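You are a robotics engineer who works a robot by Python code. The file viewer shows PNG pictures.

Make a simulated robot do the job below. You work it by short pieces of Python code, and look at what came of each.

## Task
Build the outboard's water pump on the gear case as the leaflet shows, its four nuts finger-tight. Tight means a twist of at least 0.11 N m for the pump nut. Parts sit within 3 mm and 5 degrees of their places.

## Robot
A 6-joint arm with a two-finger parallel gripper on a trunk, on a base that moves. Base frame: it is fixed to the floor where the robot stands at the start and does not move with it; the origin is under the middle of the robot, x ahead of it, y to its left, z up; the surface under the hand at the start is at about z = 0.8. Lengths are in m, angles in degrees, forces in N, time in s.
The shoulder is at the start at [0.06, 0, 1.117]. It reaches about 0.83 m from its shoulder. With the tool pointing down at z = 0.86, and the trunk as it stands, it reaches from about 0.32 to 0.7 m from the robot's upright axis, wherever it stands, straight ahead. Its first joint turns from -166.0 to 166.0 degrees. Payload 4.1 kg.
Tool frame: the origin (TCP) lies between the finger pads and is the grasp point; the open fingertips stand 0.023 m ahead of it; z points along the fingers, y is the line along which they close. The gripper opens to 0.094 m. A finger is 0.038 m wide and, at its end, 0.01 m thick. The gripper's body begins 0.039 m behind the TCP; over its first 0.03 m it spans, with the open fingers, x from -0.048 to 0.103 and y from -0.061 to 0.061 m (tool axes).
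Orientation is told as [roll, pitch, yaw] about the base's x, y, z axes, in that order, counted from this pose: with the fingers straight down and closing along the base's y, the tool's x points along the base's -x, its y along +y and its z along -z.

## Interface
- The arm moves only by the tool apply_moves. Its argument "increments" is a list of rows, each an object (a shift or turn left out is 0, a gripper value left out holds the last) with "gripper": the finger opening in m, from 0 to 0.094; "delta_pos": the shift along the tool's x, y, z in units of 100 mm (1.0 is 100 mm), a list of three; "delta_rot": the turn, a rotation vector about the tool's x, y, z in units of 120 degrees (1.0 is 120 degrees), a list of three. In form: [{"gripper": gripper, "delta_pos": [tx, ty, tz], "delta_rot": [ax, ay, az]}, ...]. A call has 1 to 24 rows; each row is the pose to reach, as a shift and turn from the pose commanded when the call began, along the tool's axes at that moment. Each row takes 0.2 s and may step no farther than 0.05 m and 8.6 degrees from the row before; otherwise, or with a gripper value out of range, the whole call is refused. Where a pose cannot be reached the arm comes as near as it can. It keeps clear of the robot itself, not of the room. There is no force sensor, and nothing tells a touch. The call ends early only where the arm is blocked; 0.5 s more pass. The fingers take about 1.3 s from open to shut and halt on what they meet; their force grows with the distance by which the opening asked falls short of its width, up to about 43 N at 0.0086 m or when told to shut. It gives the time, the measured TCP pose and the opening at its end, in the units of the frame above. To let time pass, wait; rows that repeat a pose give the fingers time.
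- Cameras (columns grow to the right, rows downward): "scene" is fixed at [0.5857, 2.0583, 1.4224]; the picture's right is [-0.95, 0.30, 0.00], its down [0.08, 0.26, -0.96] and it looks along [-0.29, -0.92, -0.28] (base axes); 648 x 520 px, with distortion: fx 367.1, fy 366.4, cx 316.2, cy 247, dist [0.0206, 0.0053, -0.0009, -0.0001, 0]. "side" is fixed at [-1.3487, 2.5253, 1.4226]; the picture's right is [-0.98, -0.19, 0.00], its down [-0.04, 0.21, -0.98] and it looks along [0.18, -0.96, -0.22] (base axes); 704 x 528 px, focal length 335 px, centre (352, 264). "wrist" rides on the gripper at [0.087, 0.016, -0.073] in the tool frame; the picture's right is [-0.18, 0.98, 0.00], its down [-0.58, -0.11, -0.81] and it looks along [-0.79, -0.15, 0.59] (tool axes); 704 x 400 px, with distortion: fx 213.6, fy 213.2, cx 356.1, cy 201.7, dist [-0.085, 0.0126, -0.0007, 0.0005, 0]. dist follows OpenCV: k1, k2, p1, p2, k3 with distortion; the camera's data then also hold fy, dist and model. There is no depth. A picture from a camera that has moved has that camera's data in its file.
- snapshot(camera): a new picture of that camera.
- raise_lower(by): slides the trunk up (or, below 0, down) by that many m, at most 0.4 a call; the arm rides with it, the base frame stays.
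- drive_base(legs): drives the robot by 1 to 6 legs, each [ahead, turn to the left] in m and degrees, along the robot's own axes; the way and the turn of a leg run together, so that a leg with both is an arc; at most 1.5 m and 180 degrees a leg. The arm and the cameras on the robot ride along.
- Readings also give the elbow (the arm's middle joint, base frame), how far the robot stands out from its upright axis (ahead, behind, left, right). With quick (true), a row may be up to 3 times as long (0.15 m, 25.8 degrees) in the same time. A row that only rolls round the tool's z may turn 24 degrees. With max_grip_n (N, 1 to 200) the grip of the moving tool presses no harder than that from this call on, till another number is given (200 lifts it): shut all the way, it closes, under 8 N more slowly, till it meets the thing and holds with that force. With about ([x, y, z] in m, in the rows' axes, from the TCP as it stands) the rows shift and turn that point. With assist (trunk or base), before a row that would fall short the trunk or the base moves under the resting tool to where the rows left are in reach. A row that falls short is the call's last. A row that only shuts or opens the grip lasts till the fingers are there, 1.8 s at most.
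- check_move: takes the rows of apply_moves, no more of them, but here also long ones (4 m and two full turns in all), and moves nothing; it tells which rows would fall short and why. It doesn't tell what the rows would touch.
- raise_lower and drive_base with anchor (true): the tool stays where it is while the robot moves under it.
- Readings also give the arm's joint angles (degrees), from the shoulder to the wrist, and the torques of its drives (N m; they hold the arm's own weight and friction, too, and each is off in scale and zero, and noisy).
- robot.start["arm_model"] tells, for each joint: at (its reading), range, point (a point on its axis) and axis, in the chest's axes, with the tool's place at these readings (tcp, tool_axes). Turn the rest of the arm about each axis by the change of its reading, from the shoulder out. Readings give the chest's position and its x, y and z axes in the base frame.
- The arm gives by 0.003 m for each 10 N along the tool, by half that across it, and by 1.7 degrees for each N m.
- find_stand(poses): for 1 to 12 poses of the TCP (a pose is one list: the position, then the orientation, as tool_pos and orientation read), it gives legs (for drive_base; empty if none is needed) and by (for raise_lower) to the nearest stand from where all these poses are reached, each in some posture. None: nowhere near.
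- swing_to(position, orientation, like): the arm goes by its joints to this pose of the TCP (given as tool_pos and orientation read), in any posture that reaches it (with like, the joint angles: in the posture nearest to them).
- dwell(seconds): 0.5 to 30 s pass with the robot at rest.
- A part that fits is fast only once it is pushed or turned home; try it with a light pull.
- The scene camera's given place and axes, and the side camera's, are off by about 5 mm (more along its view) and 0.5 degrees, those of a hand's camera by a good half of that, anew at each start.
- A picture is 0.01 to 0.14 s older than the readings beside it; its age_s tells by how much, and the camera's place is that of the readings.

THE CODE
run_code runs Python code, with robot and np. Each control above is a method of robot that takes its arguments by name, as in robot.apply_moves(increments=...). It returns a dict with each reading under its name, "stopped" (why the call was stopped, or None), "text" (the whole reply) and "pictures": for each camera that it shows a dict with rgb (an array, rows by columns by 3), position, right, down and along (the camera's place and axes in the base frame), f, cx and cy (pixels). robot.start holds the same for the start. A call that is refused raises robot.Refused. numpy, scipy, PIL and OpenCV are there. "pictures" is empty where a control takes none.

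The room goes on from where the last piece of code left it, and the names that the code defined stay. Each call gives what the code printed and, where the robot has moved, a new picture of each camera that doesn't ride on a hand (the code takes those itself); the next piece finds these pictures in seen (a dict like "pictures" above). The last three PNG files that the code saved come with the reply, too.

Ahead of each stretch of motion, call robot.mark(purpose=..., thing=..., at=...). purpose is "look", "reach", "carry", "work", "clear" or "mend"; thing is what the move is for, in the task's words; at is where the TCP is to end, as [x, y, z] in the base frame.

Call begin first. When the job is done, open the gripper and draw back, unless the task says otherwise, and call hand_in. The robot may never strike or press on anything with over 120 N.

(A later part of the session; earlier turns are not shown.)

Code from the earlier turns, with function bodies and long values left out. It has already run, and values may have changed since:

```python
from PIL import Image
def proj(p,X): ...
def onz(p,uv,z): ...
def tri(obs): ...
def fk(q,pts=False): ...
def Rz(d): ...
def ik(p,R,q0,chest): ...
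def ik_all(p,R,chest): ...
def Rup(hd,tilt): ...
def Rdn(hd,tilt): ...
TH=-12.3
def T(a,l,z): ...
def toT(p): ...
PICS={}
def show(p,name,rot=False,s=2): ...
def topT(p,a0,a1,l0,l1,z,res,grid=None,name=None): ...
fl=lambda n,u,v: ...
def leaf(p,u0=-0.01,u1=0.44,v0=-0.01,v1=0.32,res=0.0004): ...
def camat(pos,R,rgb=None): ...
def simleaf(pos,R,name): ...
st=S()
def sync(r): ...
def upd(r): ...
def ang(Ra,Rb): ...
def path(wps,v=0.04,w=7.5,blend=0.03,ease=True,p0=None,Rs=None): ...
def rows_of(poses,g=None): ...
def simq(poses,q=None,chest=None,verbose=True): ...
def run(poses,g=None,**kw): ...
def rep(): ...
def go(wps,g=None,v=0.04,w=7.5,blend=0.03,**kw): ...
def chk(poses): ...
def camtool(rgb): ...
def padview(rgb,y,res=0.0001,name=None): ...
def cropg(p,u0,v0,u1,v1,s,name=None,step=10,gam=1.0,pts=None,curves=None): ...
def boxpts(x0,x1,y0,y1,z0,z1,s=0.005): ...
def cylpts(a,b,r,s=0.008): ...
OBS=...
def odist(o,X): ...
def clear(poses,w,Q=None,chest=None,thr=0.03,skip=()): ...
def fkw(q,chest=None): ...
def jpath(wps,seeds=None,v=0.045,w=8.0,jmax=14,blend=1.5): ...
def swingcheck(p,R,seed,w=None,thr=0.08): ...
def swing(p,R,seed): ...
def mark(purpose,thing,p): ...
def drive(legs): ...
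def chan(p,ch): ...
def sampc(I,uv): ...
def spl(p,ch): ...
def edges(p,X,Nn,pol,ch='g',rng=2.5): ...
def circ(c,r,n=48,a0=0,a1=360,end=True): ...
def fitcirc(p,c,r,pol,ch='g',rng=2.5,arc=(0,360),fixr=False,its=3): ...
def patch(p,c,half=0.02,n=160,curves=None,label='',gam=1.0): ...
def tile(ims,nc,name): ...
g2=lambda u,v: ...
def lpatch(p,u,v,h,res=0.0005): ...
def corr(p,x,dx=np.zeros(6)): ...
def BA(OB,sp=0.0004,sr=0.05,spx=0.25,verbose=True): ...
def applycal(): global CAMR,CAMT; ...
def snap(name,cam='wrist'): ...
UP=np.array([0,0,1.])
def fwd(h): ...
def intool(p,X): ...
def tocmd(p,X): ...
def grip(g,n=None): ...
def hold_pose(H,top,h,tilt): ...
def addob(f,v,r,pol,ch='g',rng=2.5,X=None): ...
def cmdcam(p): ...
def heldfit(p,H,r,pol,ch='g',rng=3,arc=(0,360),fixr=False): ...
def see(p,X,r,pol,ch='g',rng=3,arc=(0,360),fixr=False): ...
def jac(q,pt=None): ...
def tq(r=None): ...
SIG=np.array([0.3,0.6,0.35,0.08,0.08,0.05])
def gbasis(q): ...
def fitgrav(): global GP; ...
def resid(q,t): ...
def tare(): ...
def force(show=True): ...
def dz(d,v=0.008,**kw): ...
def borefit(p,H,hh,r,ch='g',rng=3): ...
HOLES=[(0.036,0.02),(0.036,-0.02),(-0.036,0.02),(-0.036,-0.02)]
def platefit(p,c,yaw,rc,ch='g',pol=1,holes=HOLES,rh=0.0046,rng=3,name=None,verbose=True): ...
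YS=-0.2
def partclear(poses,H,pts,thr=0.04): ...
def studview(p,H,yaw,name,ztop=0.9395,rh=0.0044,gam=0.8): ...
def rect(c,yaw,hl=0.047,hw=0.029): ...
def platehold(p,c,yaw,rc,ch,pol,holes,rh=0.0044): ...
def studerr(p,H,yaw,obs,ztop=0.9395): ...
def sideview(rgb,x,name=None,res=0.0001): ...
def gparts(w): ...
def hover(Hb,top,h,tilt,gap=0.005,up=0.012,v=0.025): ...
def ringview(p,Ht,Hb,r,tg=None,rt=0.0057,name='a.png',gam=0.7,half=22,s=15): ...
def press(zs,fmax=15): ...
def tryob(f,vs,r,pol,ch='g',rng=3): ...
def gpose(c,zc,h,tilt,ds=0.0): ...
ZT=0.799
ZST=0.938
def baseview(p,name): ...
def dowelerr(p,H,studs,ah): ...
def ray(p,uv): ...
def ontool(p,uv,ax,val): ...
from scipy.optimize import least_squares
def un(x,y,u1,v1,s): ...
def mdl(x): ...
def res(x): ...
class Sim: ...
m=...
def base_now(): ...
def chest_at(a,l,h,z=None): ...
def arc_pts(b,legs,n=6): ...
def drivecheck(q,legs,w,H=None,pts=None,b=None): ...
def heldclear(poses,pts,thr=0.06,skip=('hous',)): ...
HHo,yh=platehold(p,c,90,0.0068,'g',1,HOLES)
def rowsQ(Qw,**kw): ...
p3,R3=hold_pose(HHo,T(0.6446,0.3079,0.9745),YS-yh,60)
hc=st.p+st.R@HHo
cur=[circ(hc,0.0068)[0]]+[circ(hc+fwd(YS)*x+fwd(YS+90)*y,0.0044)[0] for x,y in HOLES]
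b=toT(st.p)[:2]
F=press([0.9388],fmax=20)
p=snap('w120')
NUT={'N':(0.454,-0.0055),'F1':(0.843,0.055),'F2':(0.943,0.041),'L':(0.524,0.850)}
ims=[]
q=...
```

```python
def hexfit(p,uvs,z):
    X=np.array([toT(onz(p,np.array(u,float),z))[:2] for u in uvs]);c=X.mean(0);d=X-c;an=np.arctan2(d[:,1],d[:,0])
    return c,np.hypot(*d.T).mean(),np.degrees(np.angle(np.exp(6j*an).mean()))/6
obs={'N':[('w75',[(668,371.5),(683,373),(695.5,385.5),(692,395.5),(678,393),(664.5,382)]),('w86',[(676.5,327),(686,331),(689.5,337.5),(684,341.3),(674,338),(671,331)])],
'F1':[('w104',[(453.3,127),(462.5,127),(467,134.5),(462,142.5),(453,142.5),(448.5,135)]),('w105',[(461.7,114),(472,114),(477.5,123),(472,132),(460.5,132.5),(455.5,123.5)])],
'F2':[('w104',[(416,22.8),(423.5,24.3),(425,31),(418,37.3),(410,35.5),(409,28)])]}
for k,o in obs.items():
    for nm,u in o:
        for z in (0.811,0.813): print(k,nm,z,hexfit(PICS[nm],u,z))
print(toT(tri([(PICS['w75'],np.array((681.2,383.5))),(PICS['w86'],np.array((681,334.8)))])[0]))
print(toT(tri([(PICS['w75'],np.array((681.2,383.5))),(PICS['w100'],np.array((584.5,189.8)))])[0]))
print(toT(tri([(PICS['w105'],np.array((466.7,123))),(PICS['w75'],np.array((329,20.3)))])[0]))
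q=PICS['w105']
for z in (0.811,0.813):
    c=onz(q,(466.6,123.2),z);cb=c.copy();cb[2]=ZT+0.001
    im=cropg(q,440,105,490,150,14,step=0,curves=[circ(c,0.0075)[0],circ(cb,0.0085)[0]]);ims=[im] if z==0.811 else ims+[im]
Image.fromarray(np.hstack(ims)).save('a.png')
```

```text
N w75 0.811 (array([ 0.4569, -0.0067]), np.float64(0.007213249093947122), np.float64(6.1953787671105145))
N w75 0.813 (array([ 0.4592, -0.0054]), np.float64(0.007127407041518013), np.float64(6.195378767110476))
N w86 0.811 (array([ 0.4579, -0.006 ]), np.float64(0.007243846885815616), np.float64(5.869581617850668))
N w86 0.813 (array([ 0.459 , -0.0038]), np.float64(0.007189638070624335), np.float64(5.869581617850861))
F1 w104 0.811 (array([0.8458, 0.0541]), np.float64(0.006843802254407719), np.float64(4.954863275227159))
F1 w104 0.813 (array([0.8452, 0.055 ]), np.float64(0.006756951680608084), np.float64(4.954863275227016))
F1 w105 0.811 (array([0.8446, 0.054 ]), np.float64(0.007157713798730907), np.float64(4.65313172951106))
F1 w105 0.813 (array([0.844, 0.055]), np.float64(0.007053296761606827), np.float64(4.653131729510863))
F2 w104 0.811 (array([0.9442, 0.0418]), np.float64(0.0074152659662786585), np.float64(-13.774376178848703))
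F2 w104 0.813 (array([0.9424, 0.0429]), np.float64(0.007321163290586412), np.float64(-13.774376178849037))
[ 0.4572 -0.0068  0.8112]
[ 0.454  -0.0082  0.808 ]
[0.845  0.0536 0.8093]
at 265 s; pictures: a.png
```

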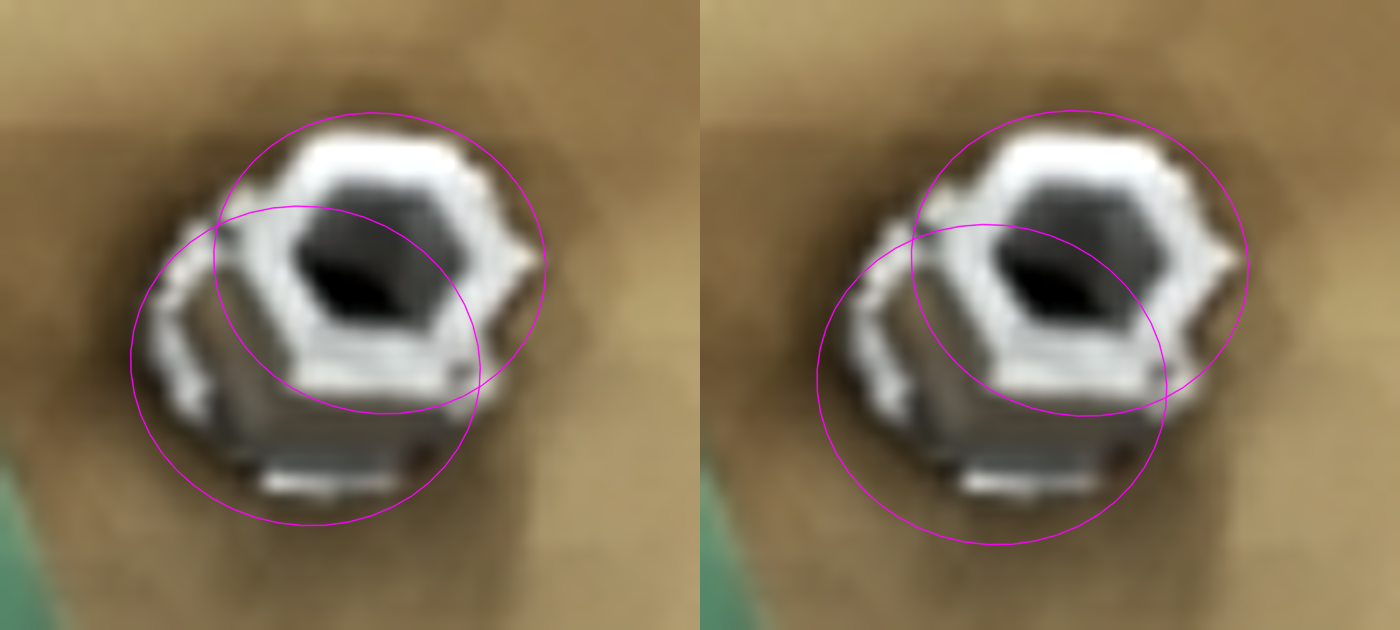

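```python
ZH=0.9275;ZST=0.939
STUD={'NL':(0.609,0.328),'NR':(0.609,0.288),'FL':(0.681,0.328),'FR':(0.681,0.288)}
OBS.pop('hous',None);OBS.pop('imp');OBS.pop('d1');OBS.pop('d2');OBS.pop('base')
OBS['H']=('b',0.601,0.692,0.279,0.337,ZH);OBS['Hn']=('b',0.567,0.601,0.29,0.326,ZH)
for k,v in STUD.items(): OBS[k]=('c',*v,0.0083,0.940)
def mind(pose,w,skip=(),q=None,chest=None):
    p,R=pose;parts={k:v@R.T+p for k,v in gparts(w).items()}
    if q is not None:
        cp,ch=chest or st.chest;J=fk(q,True)@Rz(ch).T+cp
        parts['arm']=np.vstack([cylpts(J[3],J[4],0.048,0.015),cylpts(J[2],J[3],0.058,0.02),cylpts(J[4]-[0,0,0.05],J[4]+[0,0,0.05],0.04,0.015)])
    return min((odist(o,X),k,n) for k,X in parts.items() for n,o in OBS.items() if n not in skip and not (k=='fing' and n in('H','Hn','table')))
for t in [35,40,45,50,55,60,65]:
    print(t,' '.join('%d:%.0f%s'%(h,(m:=mind(gpose(STUD['NL'],ZH+0.003,h,t,-0.0007),0.02,('NL',)))[0]*1000,m[1][0]+m[2][0]) for h in range(90,-151,-15)))
for h in (-54,-114):
  for t in (45,50,55):
    pg,Rg=gpose((0.4555,-0.0075),0.8022,h,t,-0.0007);print(h,t,ik_all(pg,Rg,st.chest))
for h in (5,-25,-55,-85,-115): print(h,ik_all(*gpose(STUD['NL'],ZH+0.01,h,50,-0.0007),st.chest))
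```

```text
35 90:-6bs 75:-5bs 60:-4bs 45:7bs 30:3cs 15:-1cs 0:-1cs -15:-1cs -30:-0cs -45:2fs -60:-2fs -75:3fs -90:6fs -105:5bs -120:-5bs -135:-5bs -150:-5bs
40 90:-6bs 75:-5bs 60:2bs 45:7cs 30:1cs 15:-1cs 0:-1cs -15:0cs -30:1cs -45:4fs -60:0fs -75:3fs -90:7fs -105:10fs -120:1bs -135:-5bs -150:-5bs
45 90:-6bs 75:-2bs 60:8cs 45:5cs 30:1cs 15:1cs 0:3fs -15:7fs -30:8fN -45:7fs -60:2fs -75:3fs -90:9fs -105:10fs -120:7bs -135:-3bs -150:-5bs
50 90:-6bs 75:4bs 60:6cs 45:4cs 30:5cs 15:4fs 0:6fs -15:10fs -30:9fN -45:9fs -60:5fs -75:4fs -90:9fs -105:10fs -120:11fs -135:3bs -150:-5bs
55 90:1bs 75:5cs 60:5cs 45:5fN 30:5fN 15:5fs 0:8fs -15:10fN -30:10fN -45:12fs -60:8fs -75:5fs -90:9fs -105:11fs -120:11fs -135:9bs -150:-1bs
60 90:1cs 75:4cs 60:5fN 45:3fN 30:3fN 15:7fs 0:11fN -15:10fN -30:11fN -45:14fN -60:10fs -75:7fs -90:9fs -105:13fs -120:11fs -135:10fs -150:5fs
65 90:1cs 75:5fN 60:3fN 45:1fN 30:3fN 15:9fN 0:11fN -15:11fN -30:12fN -45:16fN -60:13fs -75:10fs -90:10fs -105:13fs -120:12fs -135:10fs -150:6fs
-54 45 [array([  21.,   49.,  144., -152.,   56.,    9.]), array([  21.,   49.,  144.,   28.,  -56., -171.])]
-54 50 [array([  19.,   53.,  144., -151.,   64.,   11.]), array([  19.,   53.,  144.,   29.,  -64., -169.])]
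-54 55 [array([  17.,   56.,  144., -148.,   72.,   13.]), array([  17.,   56.,  144.,   32.,  -72., -167.])]
-114 45 [array([ 11.,  51., 123., -71.,  47.,  -8.]), array([ 11.,  51., 123., 109., -47., 171.])]
-114 50 [array([  9.,  53., 121., -70.,  52.,  -7.])]
-114 55 [array([  7.,  55., 119., -70.,  57.,  -6.])]
5 [array([ -26.,   26.,  133., -148.,   31.,  -15.]), array([-26.,  26., 133.,  32., -31., 165.])]
-25 [array([-35.,  31., 123., -95.,  42., -35.]), array([-35.,  31., 123.,  85., -42., 145.])]
-55 [array([-37.,  39., 107., -63.,  59., -41.]), array([-37.,  39., 107., 117., -59., 139.])]
-85 [array([-35.,  48.,  89., -43.,  78., -37.]), array([-35.,  48.,  89., 137., -78., 143.])]
-115 [array([-30.,  56.,  72., -26.,  96., -27.]), array([-30.,  56.,  72., 154., -96., 153.])]
at 265 s; pictures: none, as the robot has not moved
```

```python
TN=55
def setchest():
    a,l,h=base_now();OBS['chest']=('b',a-0.2,a+0.18,l-0.17,l+0.17,0.955)
setchest()
NUT['N']=(0.4555,-0.0075)
pg,Rg=gpose(NUT['N'],0.8022,-114,TN,-0.001)
w1=(st.p+T(-0.002,0,0.035),st.R);w2=(st.p+T(-0.03,-0.003,0.055),Rup(TH-4,60))
P1=path([w1,w2],v=0.025,blend=0.01,ease=False);Q1,_=simq(P1)
with Sim(w2[0],w2[1],Q1[-1]):
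    P2=jpath([(T(0.56,0.2,1.0),Rup(TH-40,57)),(pg+UP*0.07,Rg),(pg+UP*0.02,Rg)],[[-20,20,135,-110,45,-25],[7,45,125,-70,57,-6],None])
PP=P1+P2;G=[0.068]*4+[0.026]*(len(PP)-4);Q,E=simq(PP);clear(PP,G,Q,skip=('nutN',));print(len(PP))
print(np.c_[np.array([toT(a) for a,b in PP]).round(3),Q.round()][::2]);chk(PP)
```

```text
n 3 maxerr 0.0 maxstep [2. 4. 3. 7. 1. 3.] min [ -29.   22.  134. -149.   44.  -15.] max [ -25.   30.  139. -138.   46.  -10.] end [ -29.   22.  139. -138.   45.  -15.]
n 19 maxerr 0.0 maxstep [3. 5. 3. 8. 1. 3.] min [ -29.   21.  121. -149.   44.  -23.] max [  7.  52. 139. -67.  58.  -8.] end [  7.  52. 121. -69.  57.  -8.]
clear: fing-NL 9.3@0, fing-NR 9.3@0, fing-H 13.0@0, fing-shaft 22.4@3, fing-table 23.8@18, cam-shaft 26.8@0, fing-Hn 28.0@0
19
[[   0.616    0.308    0.967  -25.      30.     134.    -149.      46.     -10.   ]
 [   0.587    0.305    0.998  -29.      22.     139.    -138.      45.     -15.   ]
 [   0.586    0.268    1.001  -27.      21.     139.    -126.      47.     -18.   ]
 [   0.573    0.221    1.     -25.      21.     139.    -110.      49.     -22.   ]
 [   0.56     0.174    0.989  -21.      23.     137.     -98.      51.     -23.   ]
 [   0.548    0.123    0.969  -14.      27.     135.     -90.      53.     -21.   ]
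 [   0.527    0.076    0.947   -8.      32.     132.     -82.      55.     -19.   ]
 [   0.499    0.036    0.926   -1.      37.     129.     -74.      57.     -16.   ]
 [   0.471    0.008    0.896    5.      43.     125.     -69.      58.     -13.   ]
 [   0.458   -0.001    0.851    7.      52.     121.     -69.      57.      -8.   ]]
every row is in reach
at 265 s; pictures: scene, side
```

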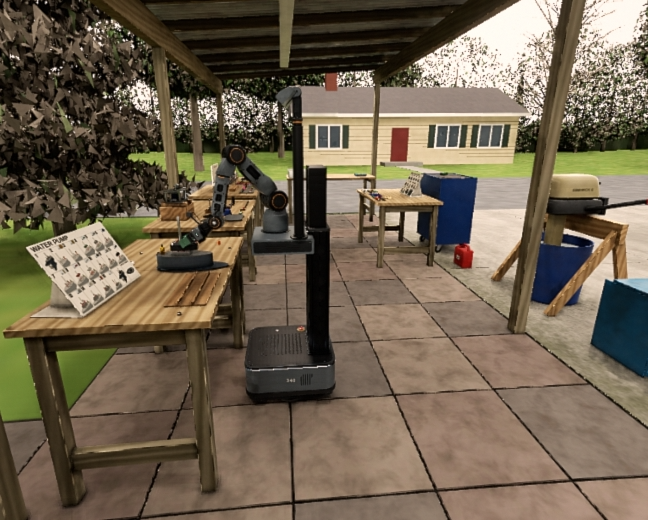

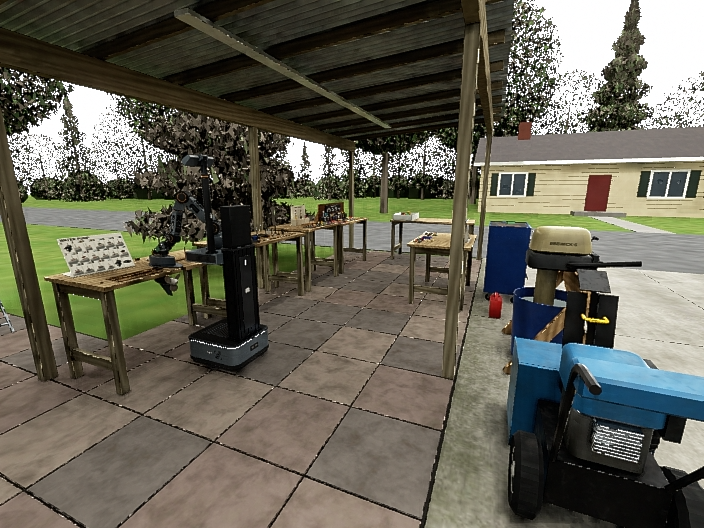

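```python
mark('reach','pump nut',pg)
run(PP,G);p=snap('w121');show(p,'a.png')
ZN=0.8095
def hexc(c,r,yaw): return np.array([c+fwd(yaw+60*i)*r for i in range(7)])
def hexpoly(c,r,yaw):
    P=hexc(c,r,yaw);return np.vstack([np.linspace(P[i],P[i+1],5) for i in range(6)])
c=T(*NUT['N'],ZN);u,v=np.round(proj(p,c)).astype(int)
Image.fromarray(np.hstack([cropg(p,u-22,v-22,u+22,v+22,15,step=5,gam=0.9,curves=cv) for cv in ([hexpoly(c,0.0075,6)],None)])).save('b.png')
```

```text
t 269.1 T [ 0.4572 -0.0015  0.8512] err mm [-1.1 -0.4  0.2] rot [-0.14 -0.18 -0.07] w 0.0266 q [  7.1  51.6 121.6 -68.6  57.3  -7.6] tq [-0.7, -13.99, 0.37, -1.63, -0.09, 0.9, 0.1] cz 1.1174
at 269 s; pictures: scene, side, a.png, b.png
```

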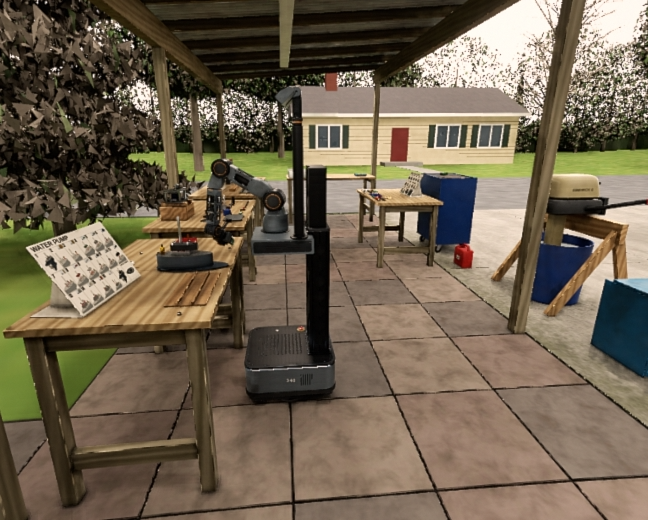

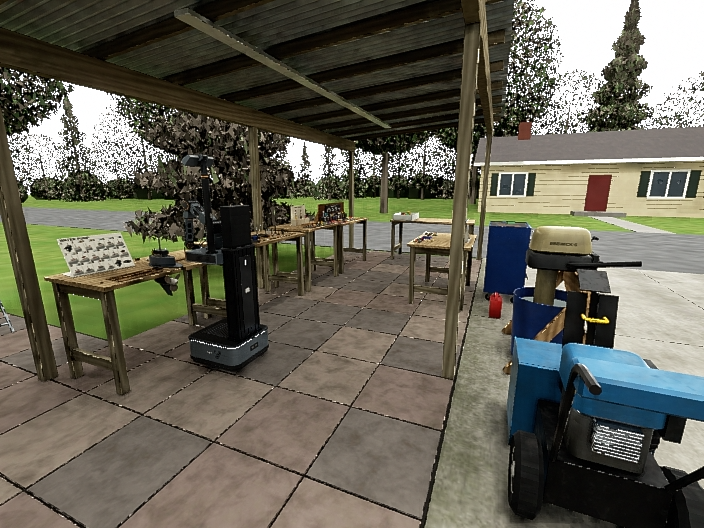

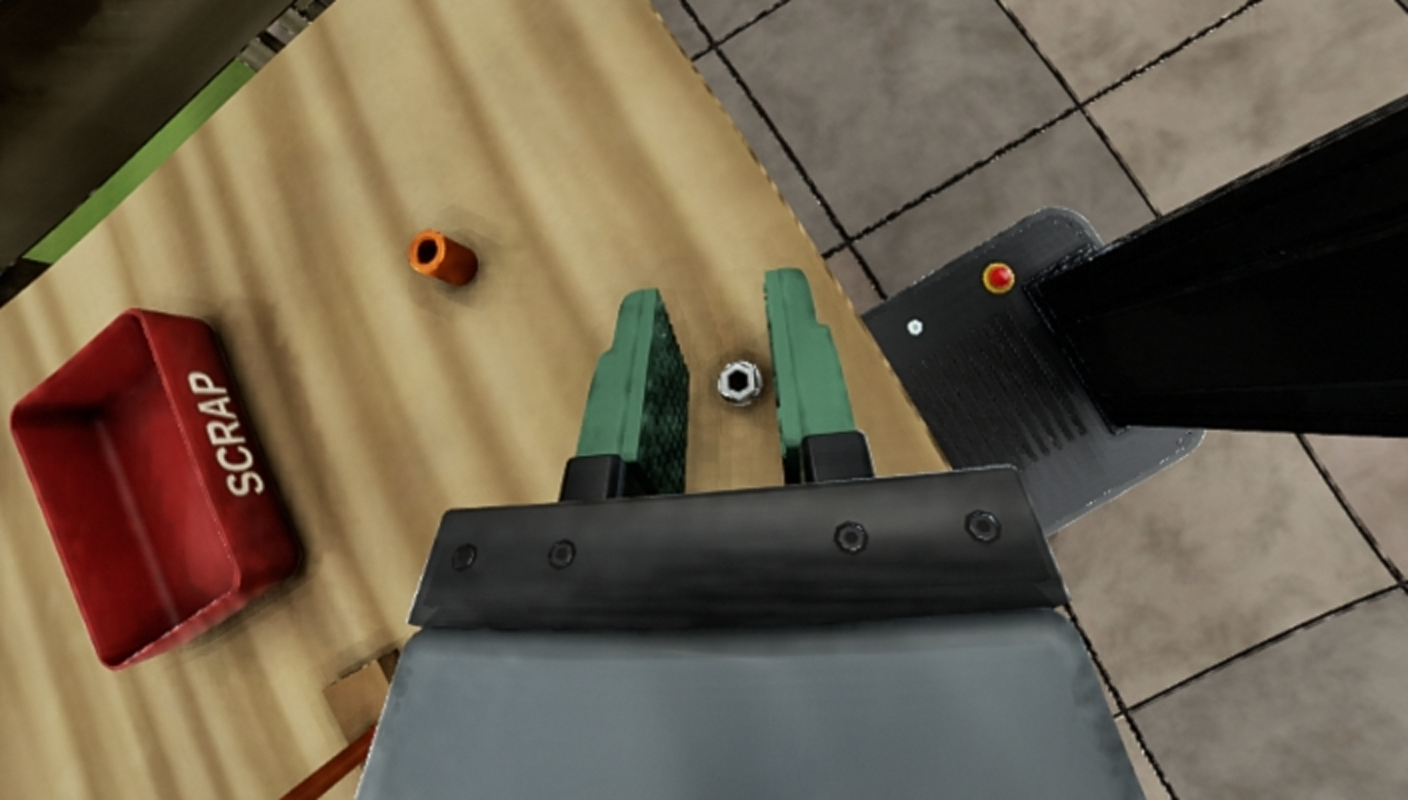

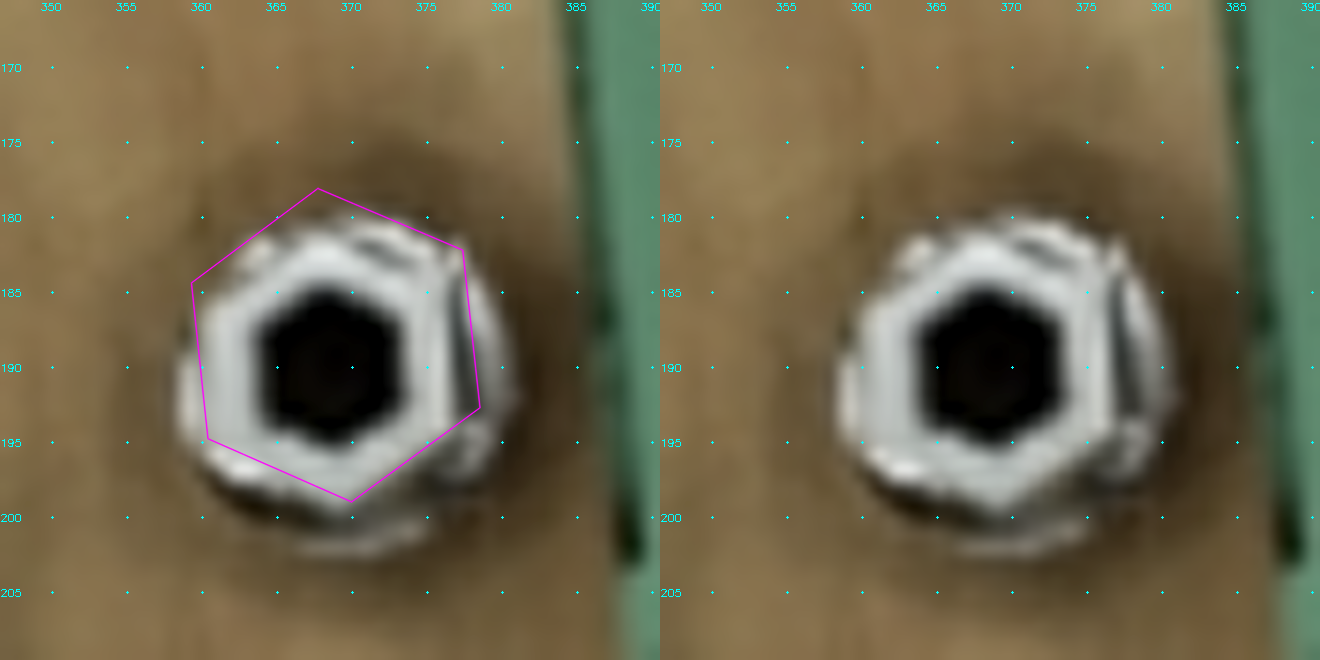

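```python
def nutfit(p,c,pol=1,r=0.0037,rng=2.5,show=True):
    """centre and corner direction of the nut's six-sided hole, in the picture's own frame"""
    c=np.array(c,float)
    for it in range(4):
        X,Nn=circ(c,r,72,0,360,end=False);uv,g=edges(p,X,Nn,pol,'g',rng if it<2 else 1.5)
        Y=toT(onz(p,uv,c[2]))[:,:2];m=g>0.25*np.percentile(g,80);cc=toT(c)[:2]
        d=Y-cc;an=np.arctan2(d[:,1],d[:,0]);rr=np.hypot(*d.T)
        A=np.c_[np.ones(len(an)),np.cos(an),np.sin(an),np.cos(6*an),np.sin(6*an)]
        x=least_squares(lambda x:(A[m]@x-rr[m])*1000,[r,0,0,0,0],loss='soft_l1',f_scale=0.15,x_scale=1e-3).x
        c=T(*(cc+x[1:3]),c[2]);r=x[0]
    yaw=np.degrees(np.arctan2(x[4],x[3]))/6
    if show: print('nut',toT(c),'r',round(r*1000,2),'yaw',round(yaw,1),'amp',round(np.hypot(x[3],x[4])*1000,2),m.sum())
    return c,yaw,r
c,y,r_=nutfit(p,c)
cc=toT(tocmd(p,c));h=y-120;print(cc,h)
pg,Rg=gpose(cc[:2],0.8024,h,TN,-0.001)
go([(pg,Rg)],v=0.01);p=snap('w122');c,y,r_=nutfit(p,c)
print(toT(tocmd(p,c)-(st.p+st.R@np.array([-0.019,0,0.023])))*1000)
grip(0.0,15);p=snap('w123');c,y,r_=nutfit(p,c);HN=intool(p,c);print(HN*1000)
u,v=np.round(proj(p,c)).astype(int)
Image.fromarray(np.hstack([cropg(x,u-30,v-30,u+30,v+30,11,step=0,gam=0.7,curves=[hexpoly(c,0.0075,y)]) for x in (PICS['w122'],p)])).save('b.png')
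```

```text
nut [ 0.4563 -0.0067  0.8095] r 3.76 yaw 3.4 amp 0.16 72
[ 0.4556 -0.0057  0.8101] -116.573080537985
t 269.9 T [0.459  0.0002 0.8311] err mm [ 0.3 -0.3 -0.1] rot [-0.15 -0.03 -0.06] w 0.0266 q [  7.1  55.5 118.5 -66.7  57.3  -6.5] tq [-0.27, -14.74, 0.38, -1.63, 0.05, 0.92, 0.03] cz 1.1174
nut [ 0.4564 -0.008   0.8095] r 3.84 yaw 4.8 amp 0.23 72
[1.0383 0.3439 6.5259]
t 271.7 T [0.459  0.0002 0.8311] err mm [ 0.3 -0.3 -0.1] rot [-0.15 -0.03 -0.06] w 0.0142 q [  7.1  55.5 118.5 -66.7  57.3  -6.5] tq [-0.6, -14.05, 0.46, -1.75, 0.01, 0.93, 0.08] cz 1.1174
nut [ 0.456  -0.0071  0.8095] r 3.82 yaw 5.5 amp 0.2 72
[-14.4295  -0.1198  18.1452]
at 272 s; pictures: scene, side, b.png
```

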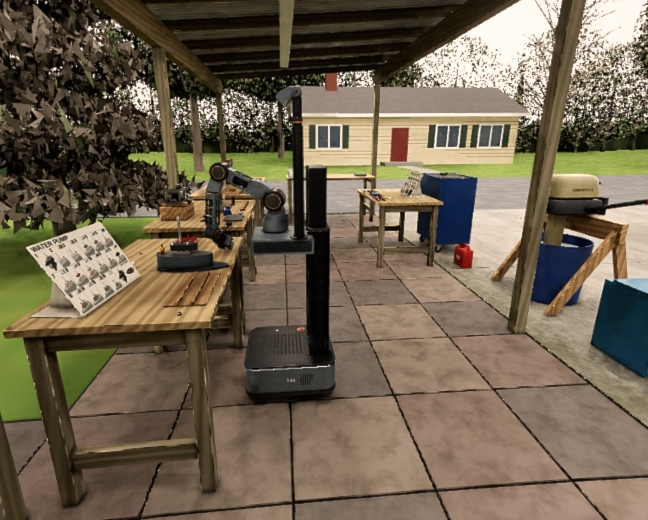

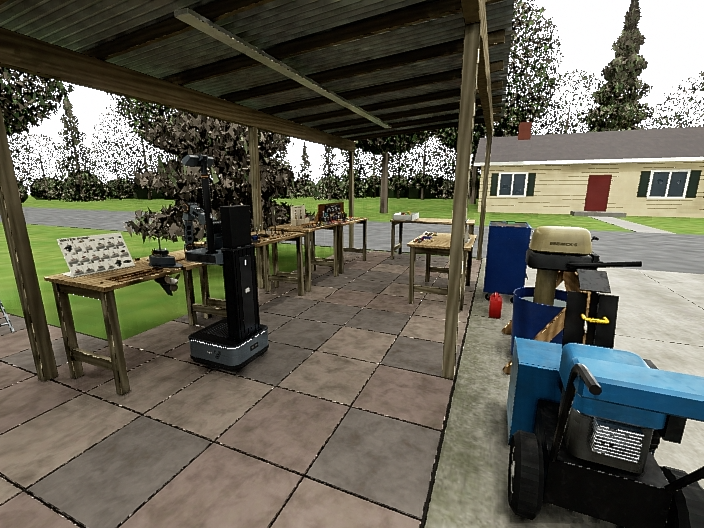

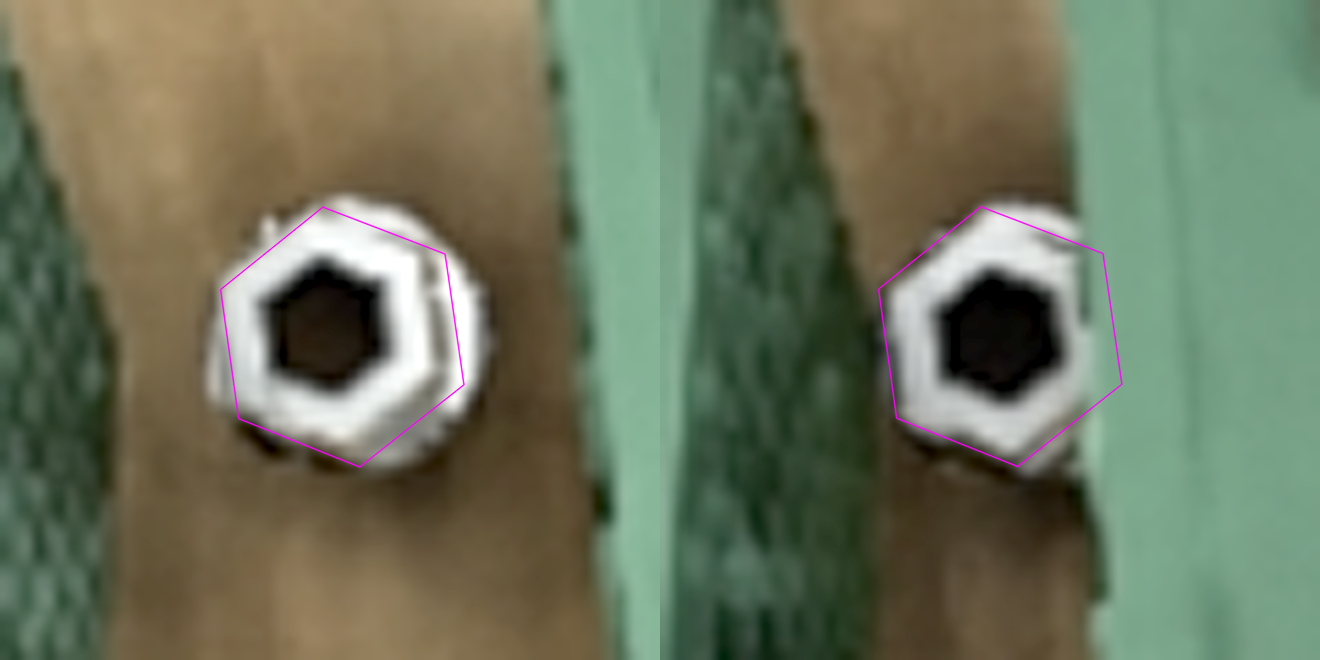

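```python
HS0=3
p2,R2=hold_pose(HN,T(*STUD['NL'],ZST+0.0105+0.004),HS0,TN)
P1=path([(st.p+UP*0.03,st.R)],v=0.015,ease=False);Q1,_=simq(P1)
with Sim(*P1[-1],Q1[-1]):
    P2=jpath([(T(0.52,0.1,0.97),Rup(TH-70,TN)),(p2+T(-0.025,-0.03,0.04),Rup(TH-5,TN)),(p2+UP*0.022,R2),(p2+UP*0.008,R2)],[[-12,27,135,-85,53,-21],[-25,20,140,-145,35,-15],None,None],blend=1.0)
PP=P1+P2+[(p2,R2)];Q,E=simq(PP);clear(PP,0.015,Q,skip=('nutN',));print(len(PP))
NP=np.array([T(*x) for x in boxpts(-0.008,0.008,-0.008,0.008,-0.0105,0,0.003)]);OBS.pop('nutN');partclear(PP[2:],HN,NP)
print(np.c_[np.array([toT(a) for a,b in PP]).round(3),Q.round()][::2])
```

```text
n 3 maxerr 0.0 maxstep [0. 2. 1. 1. 0. 1.] min [  7.  50. 119. -66.  58. -10.] max [  7.  54. 121. -65.  58.  -8.] end [  7.  50. 121. -65.  58. -10.]
n 21 maxerr 0.0 maxstep [3. 4. 3. 9. 2. 3.] min [ -28.   17.  119. -146.   35.  -22.] max [  7.  54. 140. -65.  58.  -8.] end [ -27.   26.  134. -146.   38.  -13.]
clear: fing-shaft 7.1@19, fing-NL 7.5@20, fing-table 14.0@0, fing-NR 15.5@20, fing-H 20.0@20, fing-Hn 22.0@20
21
part: {'table': (np.float64(29.4), 0), 'NR': (np.float64(23.9), 18), 'shaft': (np.float64(24.5), 17), 'NL': (np.float64(3.0), 18), 'H': (np.float64(15.5), 18), 'Hn': (np.float64(15.5), 18)}
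[[   0.459    0.001    0.841    7.      54.     119.     -66.      58.      -8.   ]
 [   0.459    0.001    0.861    7.      50.     121.     -65.      58.     -10.   ]
 [   0.48     0.02     0.889    2.      44.     125.     -70.      57.     -12.   ]
 [   0.503    0.052    0.926   -4.      36.     130.     -77.      56.     -16.   ]
 [   0.518    0.088    0.959  -10.      28.     136.     -84.      55.     -20.   ]
 [   0.542    0.126    0.977  -15.      24.     138.     -93.      52.     -21.   ]
 [   0.565    0.17     0.988  -18.      22.     138.    -104.      47.     -22.   ]
 [   0.578    0.218    0.999  -22.      19.     139.    -114.      43.     -22.   ]
 [   0.581    0.269    1.01   -26.      17.     140.    -125.      39.     -22.   ]
 [   0.597    0.321    1.     -28.      21.     136.    -141.      35.     -18.   ]
 [   0.602    0.328    0.976  -27.      26.     134.    -146.      38.     -13.   ]]
at 272 s; pictures: none, as the robot has not moved
```

```python
mark('carry','pump nut',p2-UP*0.005)
run(PP);st.tare=np.zeros(6);force();tare();p=snap('w124');show(p,'a.png')
def nutview(p,H,name,zs=None,s=14,gam=0.7):
    q=cmdcam(p);hc=p['cp']+p['cR']@H;sp=T(*toT(hc)[:2],(zs or ZST)+p['cp'][2]-p['mp'][2]);u,v=np.round(proj(q,hc)).astype(int)
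    hd=np.degrees(np.arctan2(*toT(p['cR'][:,2])[1::-1]))
    Image.fromarray(np.hstack([cropg(q,u-22,v-22,u+22,v+22,s,step=5,gam=gam,curves=[hexpoly(hc,0.0041,hd),circ(sp,0.003)[0]],pts=[sp]),cropg(q,u-22,v-22,u+22,v+22,s,step=0,gam=gam)])).save(name)
    return q,hc,sp
q,hc,sp=nutview(p,HN,'b.png')
for k in ('NR','FR'):
    t=see(p,T(*STUD[k],ZST),0.003,0,'g',2.5);print(k,(toT(t-hc)[:2]-np.array(STUD[k])+STUD['NL'])*1000)
```

```text
t 276.3 T [0.6021 0.3278 0.9756] err mm [-0.3  0.3 -0.1] rot [-0.19 -0.07 -0.15] w 0.0142 q [ -27.8   26.1  134.1 -145.2   37.8  -13.8] tq [-0.18, -11.57, 0.38, -4.9, -0.12, 1.1, 0.12] cz 1.1174
   force on tool (a,l,z) [-1.6 -0.1  0.5] res [ 0.43  0.18 -0.15 -0.11  0.11  0.04]
seen [0.6071 0.2881 0.939 ] r 4.24 e 0.37 40 cmd [0.6078 0.2891 0.9382]
NR [-1.1673  1.1129]
seen [0.6803 0.2872 0.939 ] r 3.12 e 0.23 46 cmd [0.681  0.2883 0.9382]
FR [-0.0321  0.313 ]
at 276 s; pictures: scene, side, a.png, b.png
```

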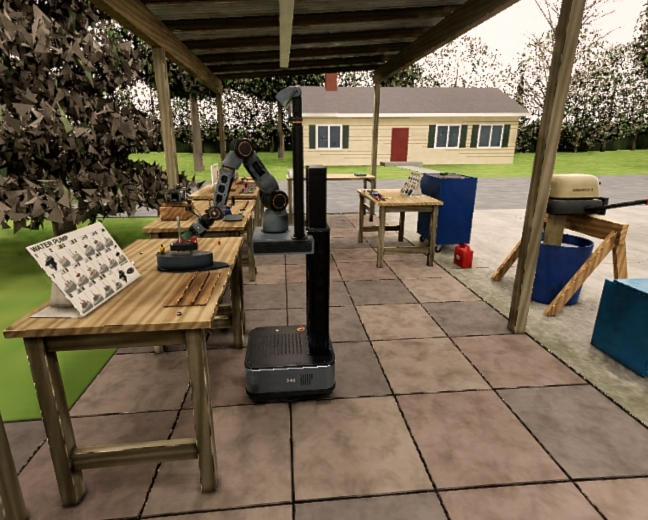

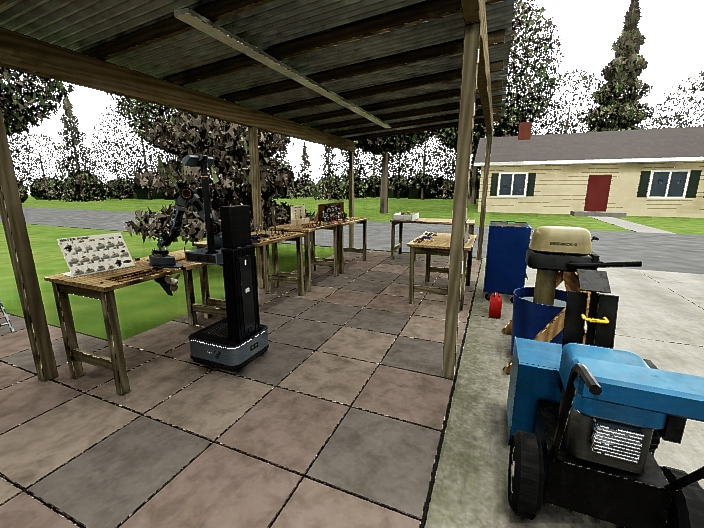

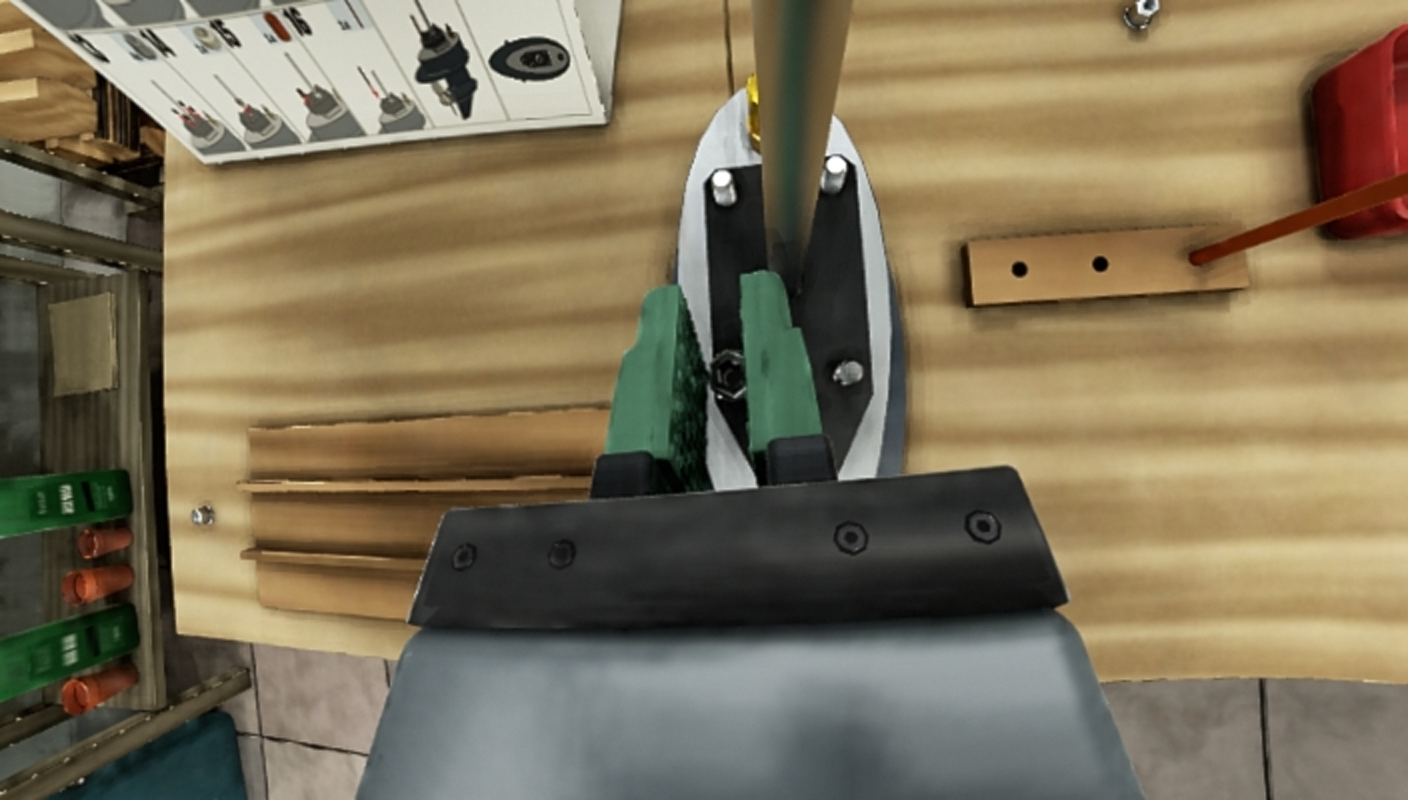

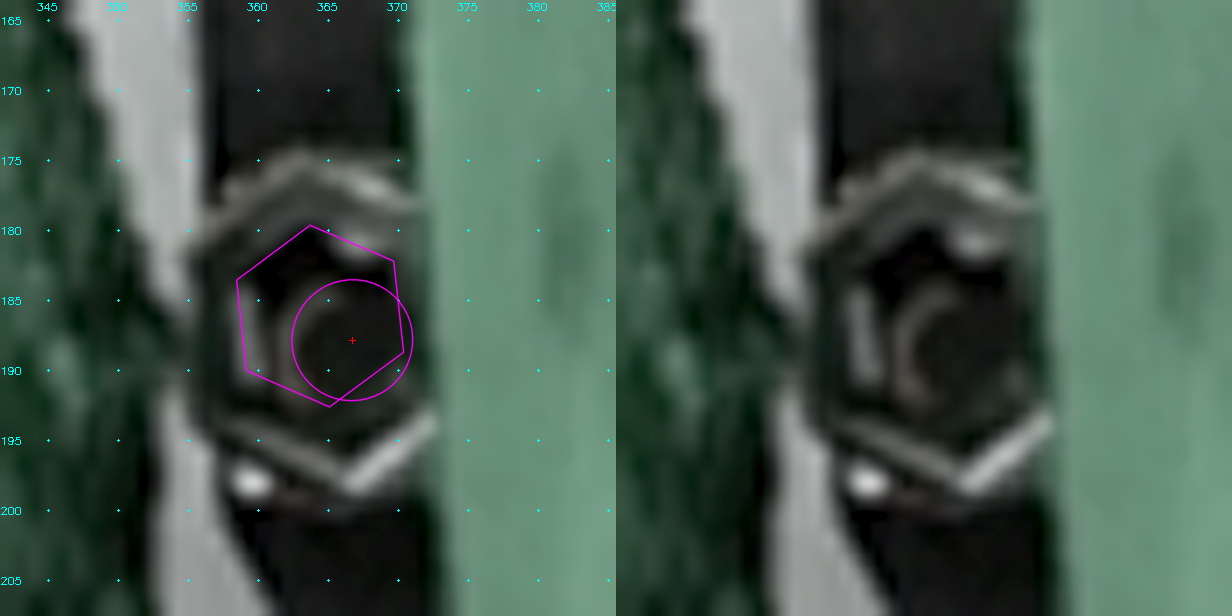

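```python
e=onz(q,(367.0,188.7),sp[2])-sp;print(toT(e)*1000)
b=toT(st.p+e)[:2]
for z in [0.9725,0.970,0.9675,0.965,0.962,0.959]:
    run([(T(*b,z),st.R)]);F=force()
    if F[2]>2.5: break
p=snap('w125');q,hc,sp=nutview(p,HN,'b.png')
```

```text
[-0.6407 -0.2063  0.    ]
t 276.9 T [0.6008 0.3273 0.9726] err mm [-1.  -0.   0.1] rot [-0.19 -0.07 -0.15] w 0.0142 q [ -27.8   26.6  134.3 -145.7   38.4  -13.2] tq [-0.69, -11.35, 0.43, -4.9, 0.0, 0.99, 0.11] cz 1.1174
   force on tool (a,l,z) [ 0.6 -0.2  0.3] res [-0.51  0.25 -0.09  0.12 -0.11 -0.01]
t 277.4 T [0.6013 0.3286 0.97  ] err mm [-0.5  1.3  0. ] rot [-0.17  0.03 -0.15] w 0.0142 q [ -27.8   27.1  134.2 -146.    38.7  -12.9] tq [-0.76, -11.87, 0.42, -4.89, -0.08, 1.08, 0.1] cz 1.1174
   force on tool (a,l,z) [ 1.1 -0.4 -0.8] res [-0.58 -0.2  -0.13  0.03 -0.02 -0.02]
t 278.0 T [0.6015 0.3284 0.9686] err mm [-0.3  1.   1.1] rot [-0.13 -0.08 -0.16] w 0.0142 q [ -27.8   27.6  134.1 -146.2   39.   -12.5] tq [-0.45, -11.58, 0.47, -4.6, -0.05, 1.06, 0.08] cz 1.1174
   force on tool (a,l,z) [ 0.8  0.  -0.2] res [-0.27  0.16  0.11  0.06 -0.04 -0.04]
t 278.5 T [0.6013 0.3278 0.9652] err mm [-0.5  0.5  0.2] rot [-0.23  0.04 -0.33] w 0.0142 q [ -27.9   28.   134.  -146.4   39.3  -12.2] tq [-0.65, -11.88, 0.37, -4.79, -0.06, 1.08, 0.1] cz 1.1174
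   force on tool (a,l,z) [ 0.8 -0.3 -0.5] res [-0.47 -0.08 -0.11  0.05 -0.03 -0.02]
t 279.0 T [0.6021 0.3288 0.9629] err mm [0.3 1.5 0.9] rot [-0.2  -0.17 -0.05] w 0.0142 q [ -27.8   28.5  133.9 -146.9   39.8  -11.7] tq [0.32, -11.25, 0.38, -2.95, 0.19, 0.78, 0.11] cz 1.1174
   force on tool (a,l,z) [3.2 2.3 0.5] res [ 0.5   0.62  1.68  0.29 -0.33 -0.01]
t 279.6 T [0.602  0.3279 0.9625] err mm [0.2 0.5 3.5] rot [-0.12 -0.39 -0.08] w 0.0142 q [ -27.8   28.8  133.8 -147.2   40.   -11.4] tq [0.28, -8.65, 0.39, -2.65, 0.33, 0.37, 0.06] cz 1.1174
   force on tool (a,l,z) [0.7 2.1 5.4] res [ 0.46  3.27  1.96  0.43 -0.74 -0.06]
at 280 s; pictures: scene, side, b.png
```

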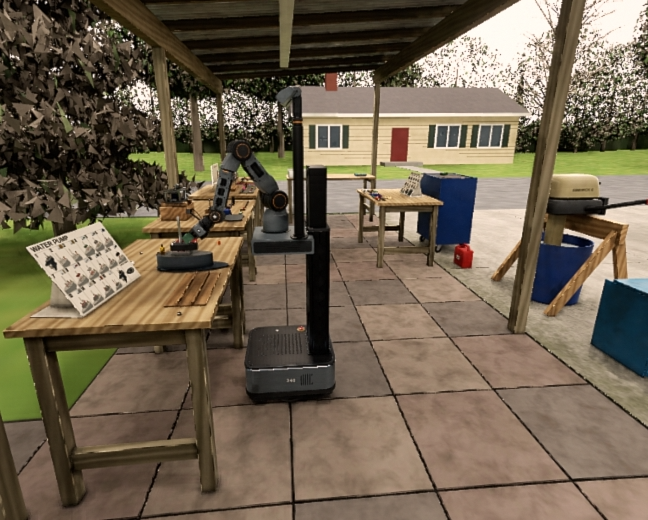

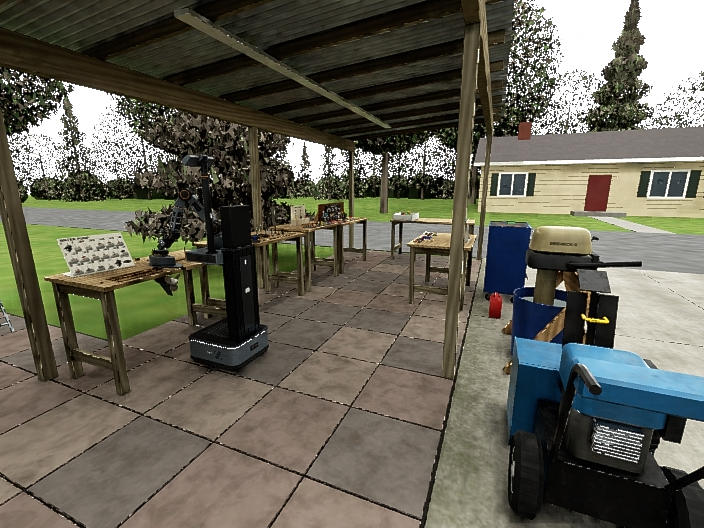

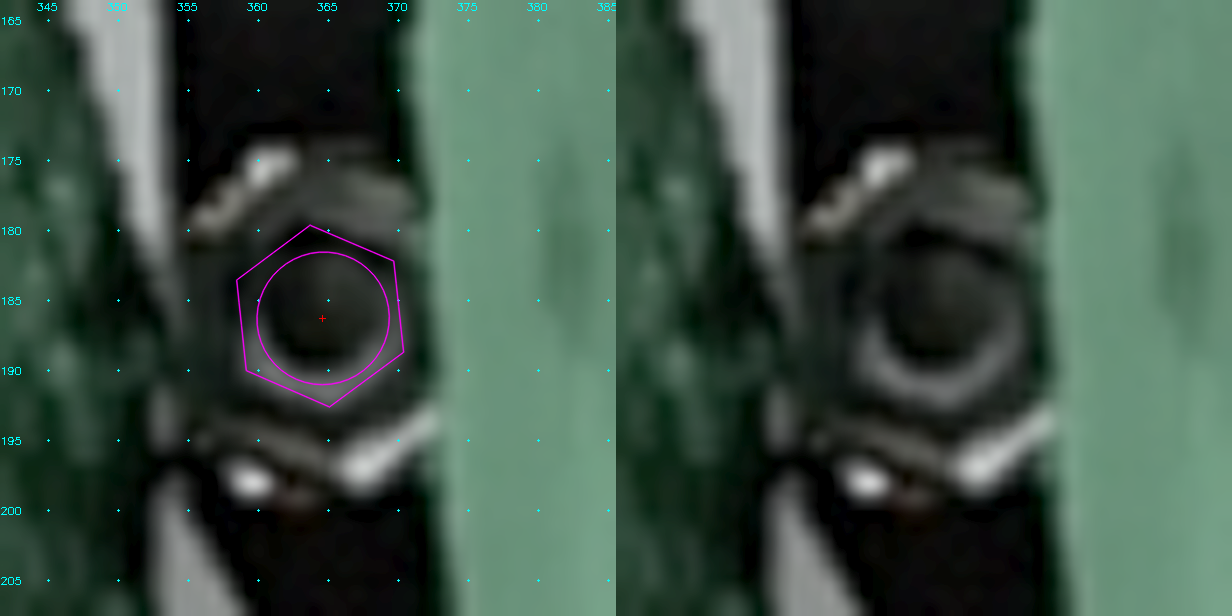

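```python
def sweep(H,c,h0,h1,tilt,z0,z1,step=8.3):
    n=int(np.ceil(abs(h1-h0)/step+1));inc=np.ones(n);inc[0]=inc[-1]=0.5;t=np.cumsum(inc)/inc.sum()
    out=[]
    for x in t:
        p_,R_=hold_pose(H,T(*c,0),h0+(h1-h0)*x,tilt);p_[2]=z0+(z1-z0)*x;out.append((p_,R_))
    return out
def wrench(show=True):
    d=resid(st.q,tq())-st.tare;J=jac(st.q)
    W=np.linalg.lstsq(-np.vstack([J[:3],J[5:6]]).T/SIG[:,None],d/SIG,rcond=None)[0]
    if show: print('   F',toT(W[:3]).round(1),'Tz',W[3].round(2))
    return W
cN=toT(st.p+st.R@HN)[:2]+np.array([0.0003,0.0004]);print(cN)
PP=sweep(HN,cN,HS0,HS0-120,TN,0.9608,0.9605);Q,E=simq(PP);clear(PP,0.015,Q,skip=('NL',))
mark('work','pump nut',PP[-1][0])
run(PP);st.tare=np.zeros(6);force();p=snap('w126');q,hc,sp=nutview(p,HN,'b.png');show(p,'a.png')
```

```text
[0.6087 0.3282]
n 16 maxerr 0.0 maxstep [ 3.  3.  5. 14.  5.  5.] min [ -39.   29.   67. -140.   40.  -37.] max [-29.  61. 133. -27. 101. -14.] end [-30.  61.  67. -27. 101. -26.]
clear: fing-H 4.8@15, fing-Hn 4.9@10, fing-shaft 7.0@8, fing-NR 12.3@3, body-shaft 21.4@15, body-FL 28.1@15, cam-shaft 29.3@0
t 283.2 T [0.6115 0.3354 0.9617] err mm [-0.   1.2  1.2] rot [-0.19  0.08 -0.32] w 0.0125 q [-30.1  61.   66.1 -26.8 102.  -25.9] tq [-1.16, -16.81, 0.38, -5.19, 0.51, 0.82, 0.08] cz 1.1174
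   force on tool (a,l,z) [ 3.9 -0.4  4. ] res [-0.55  2.72  1.05  0.82 -0.1   0.  ]
at 283 s; pictures: scene, side, b.png, a.png
```

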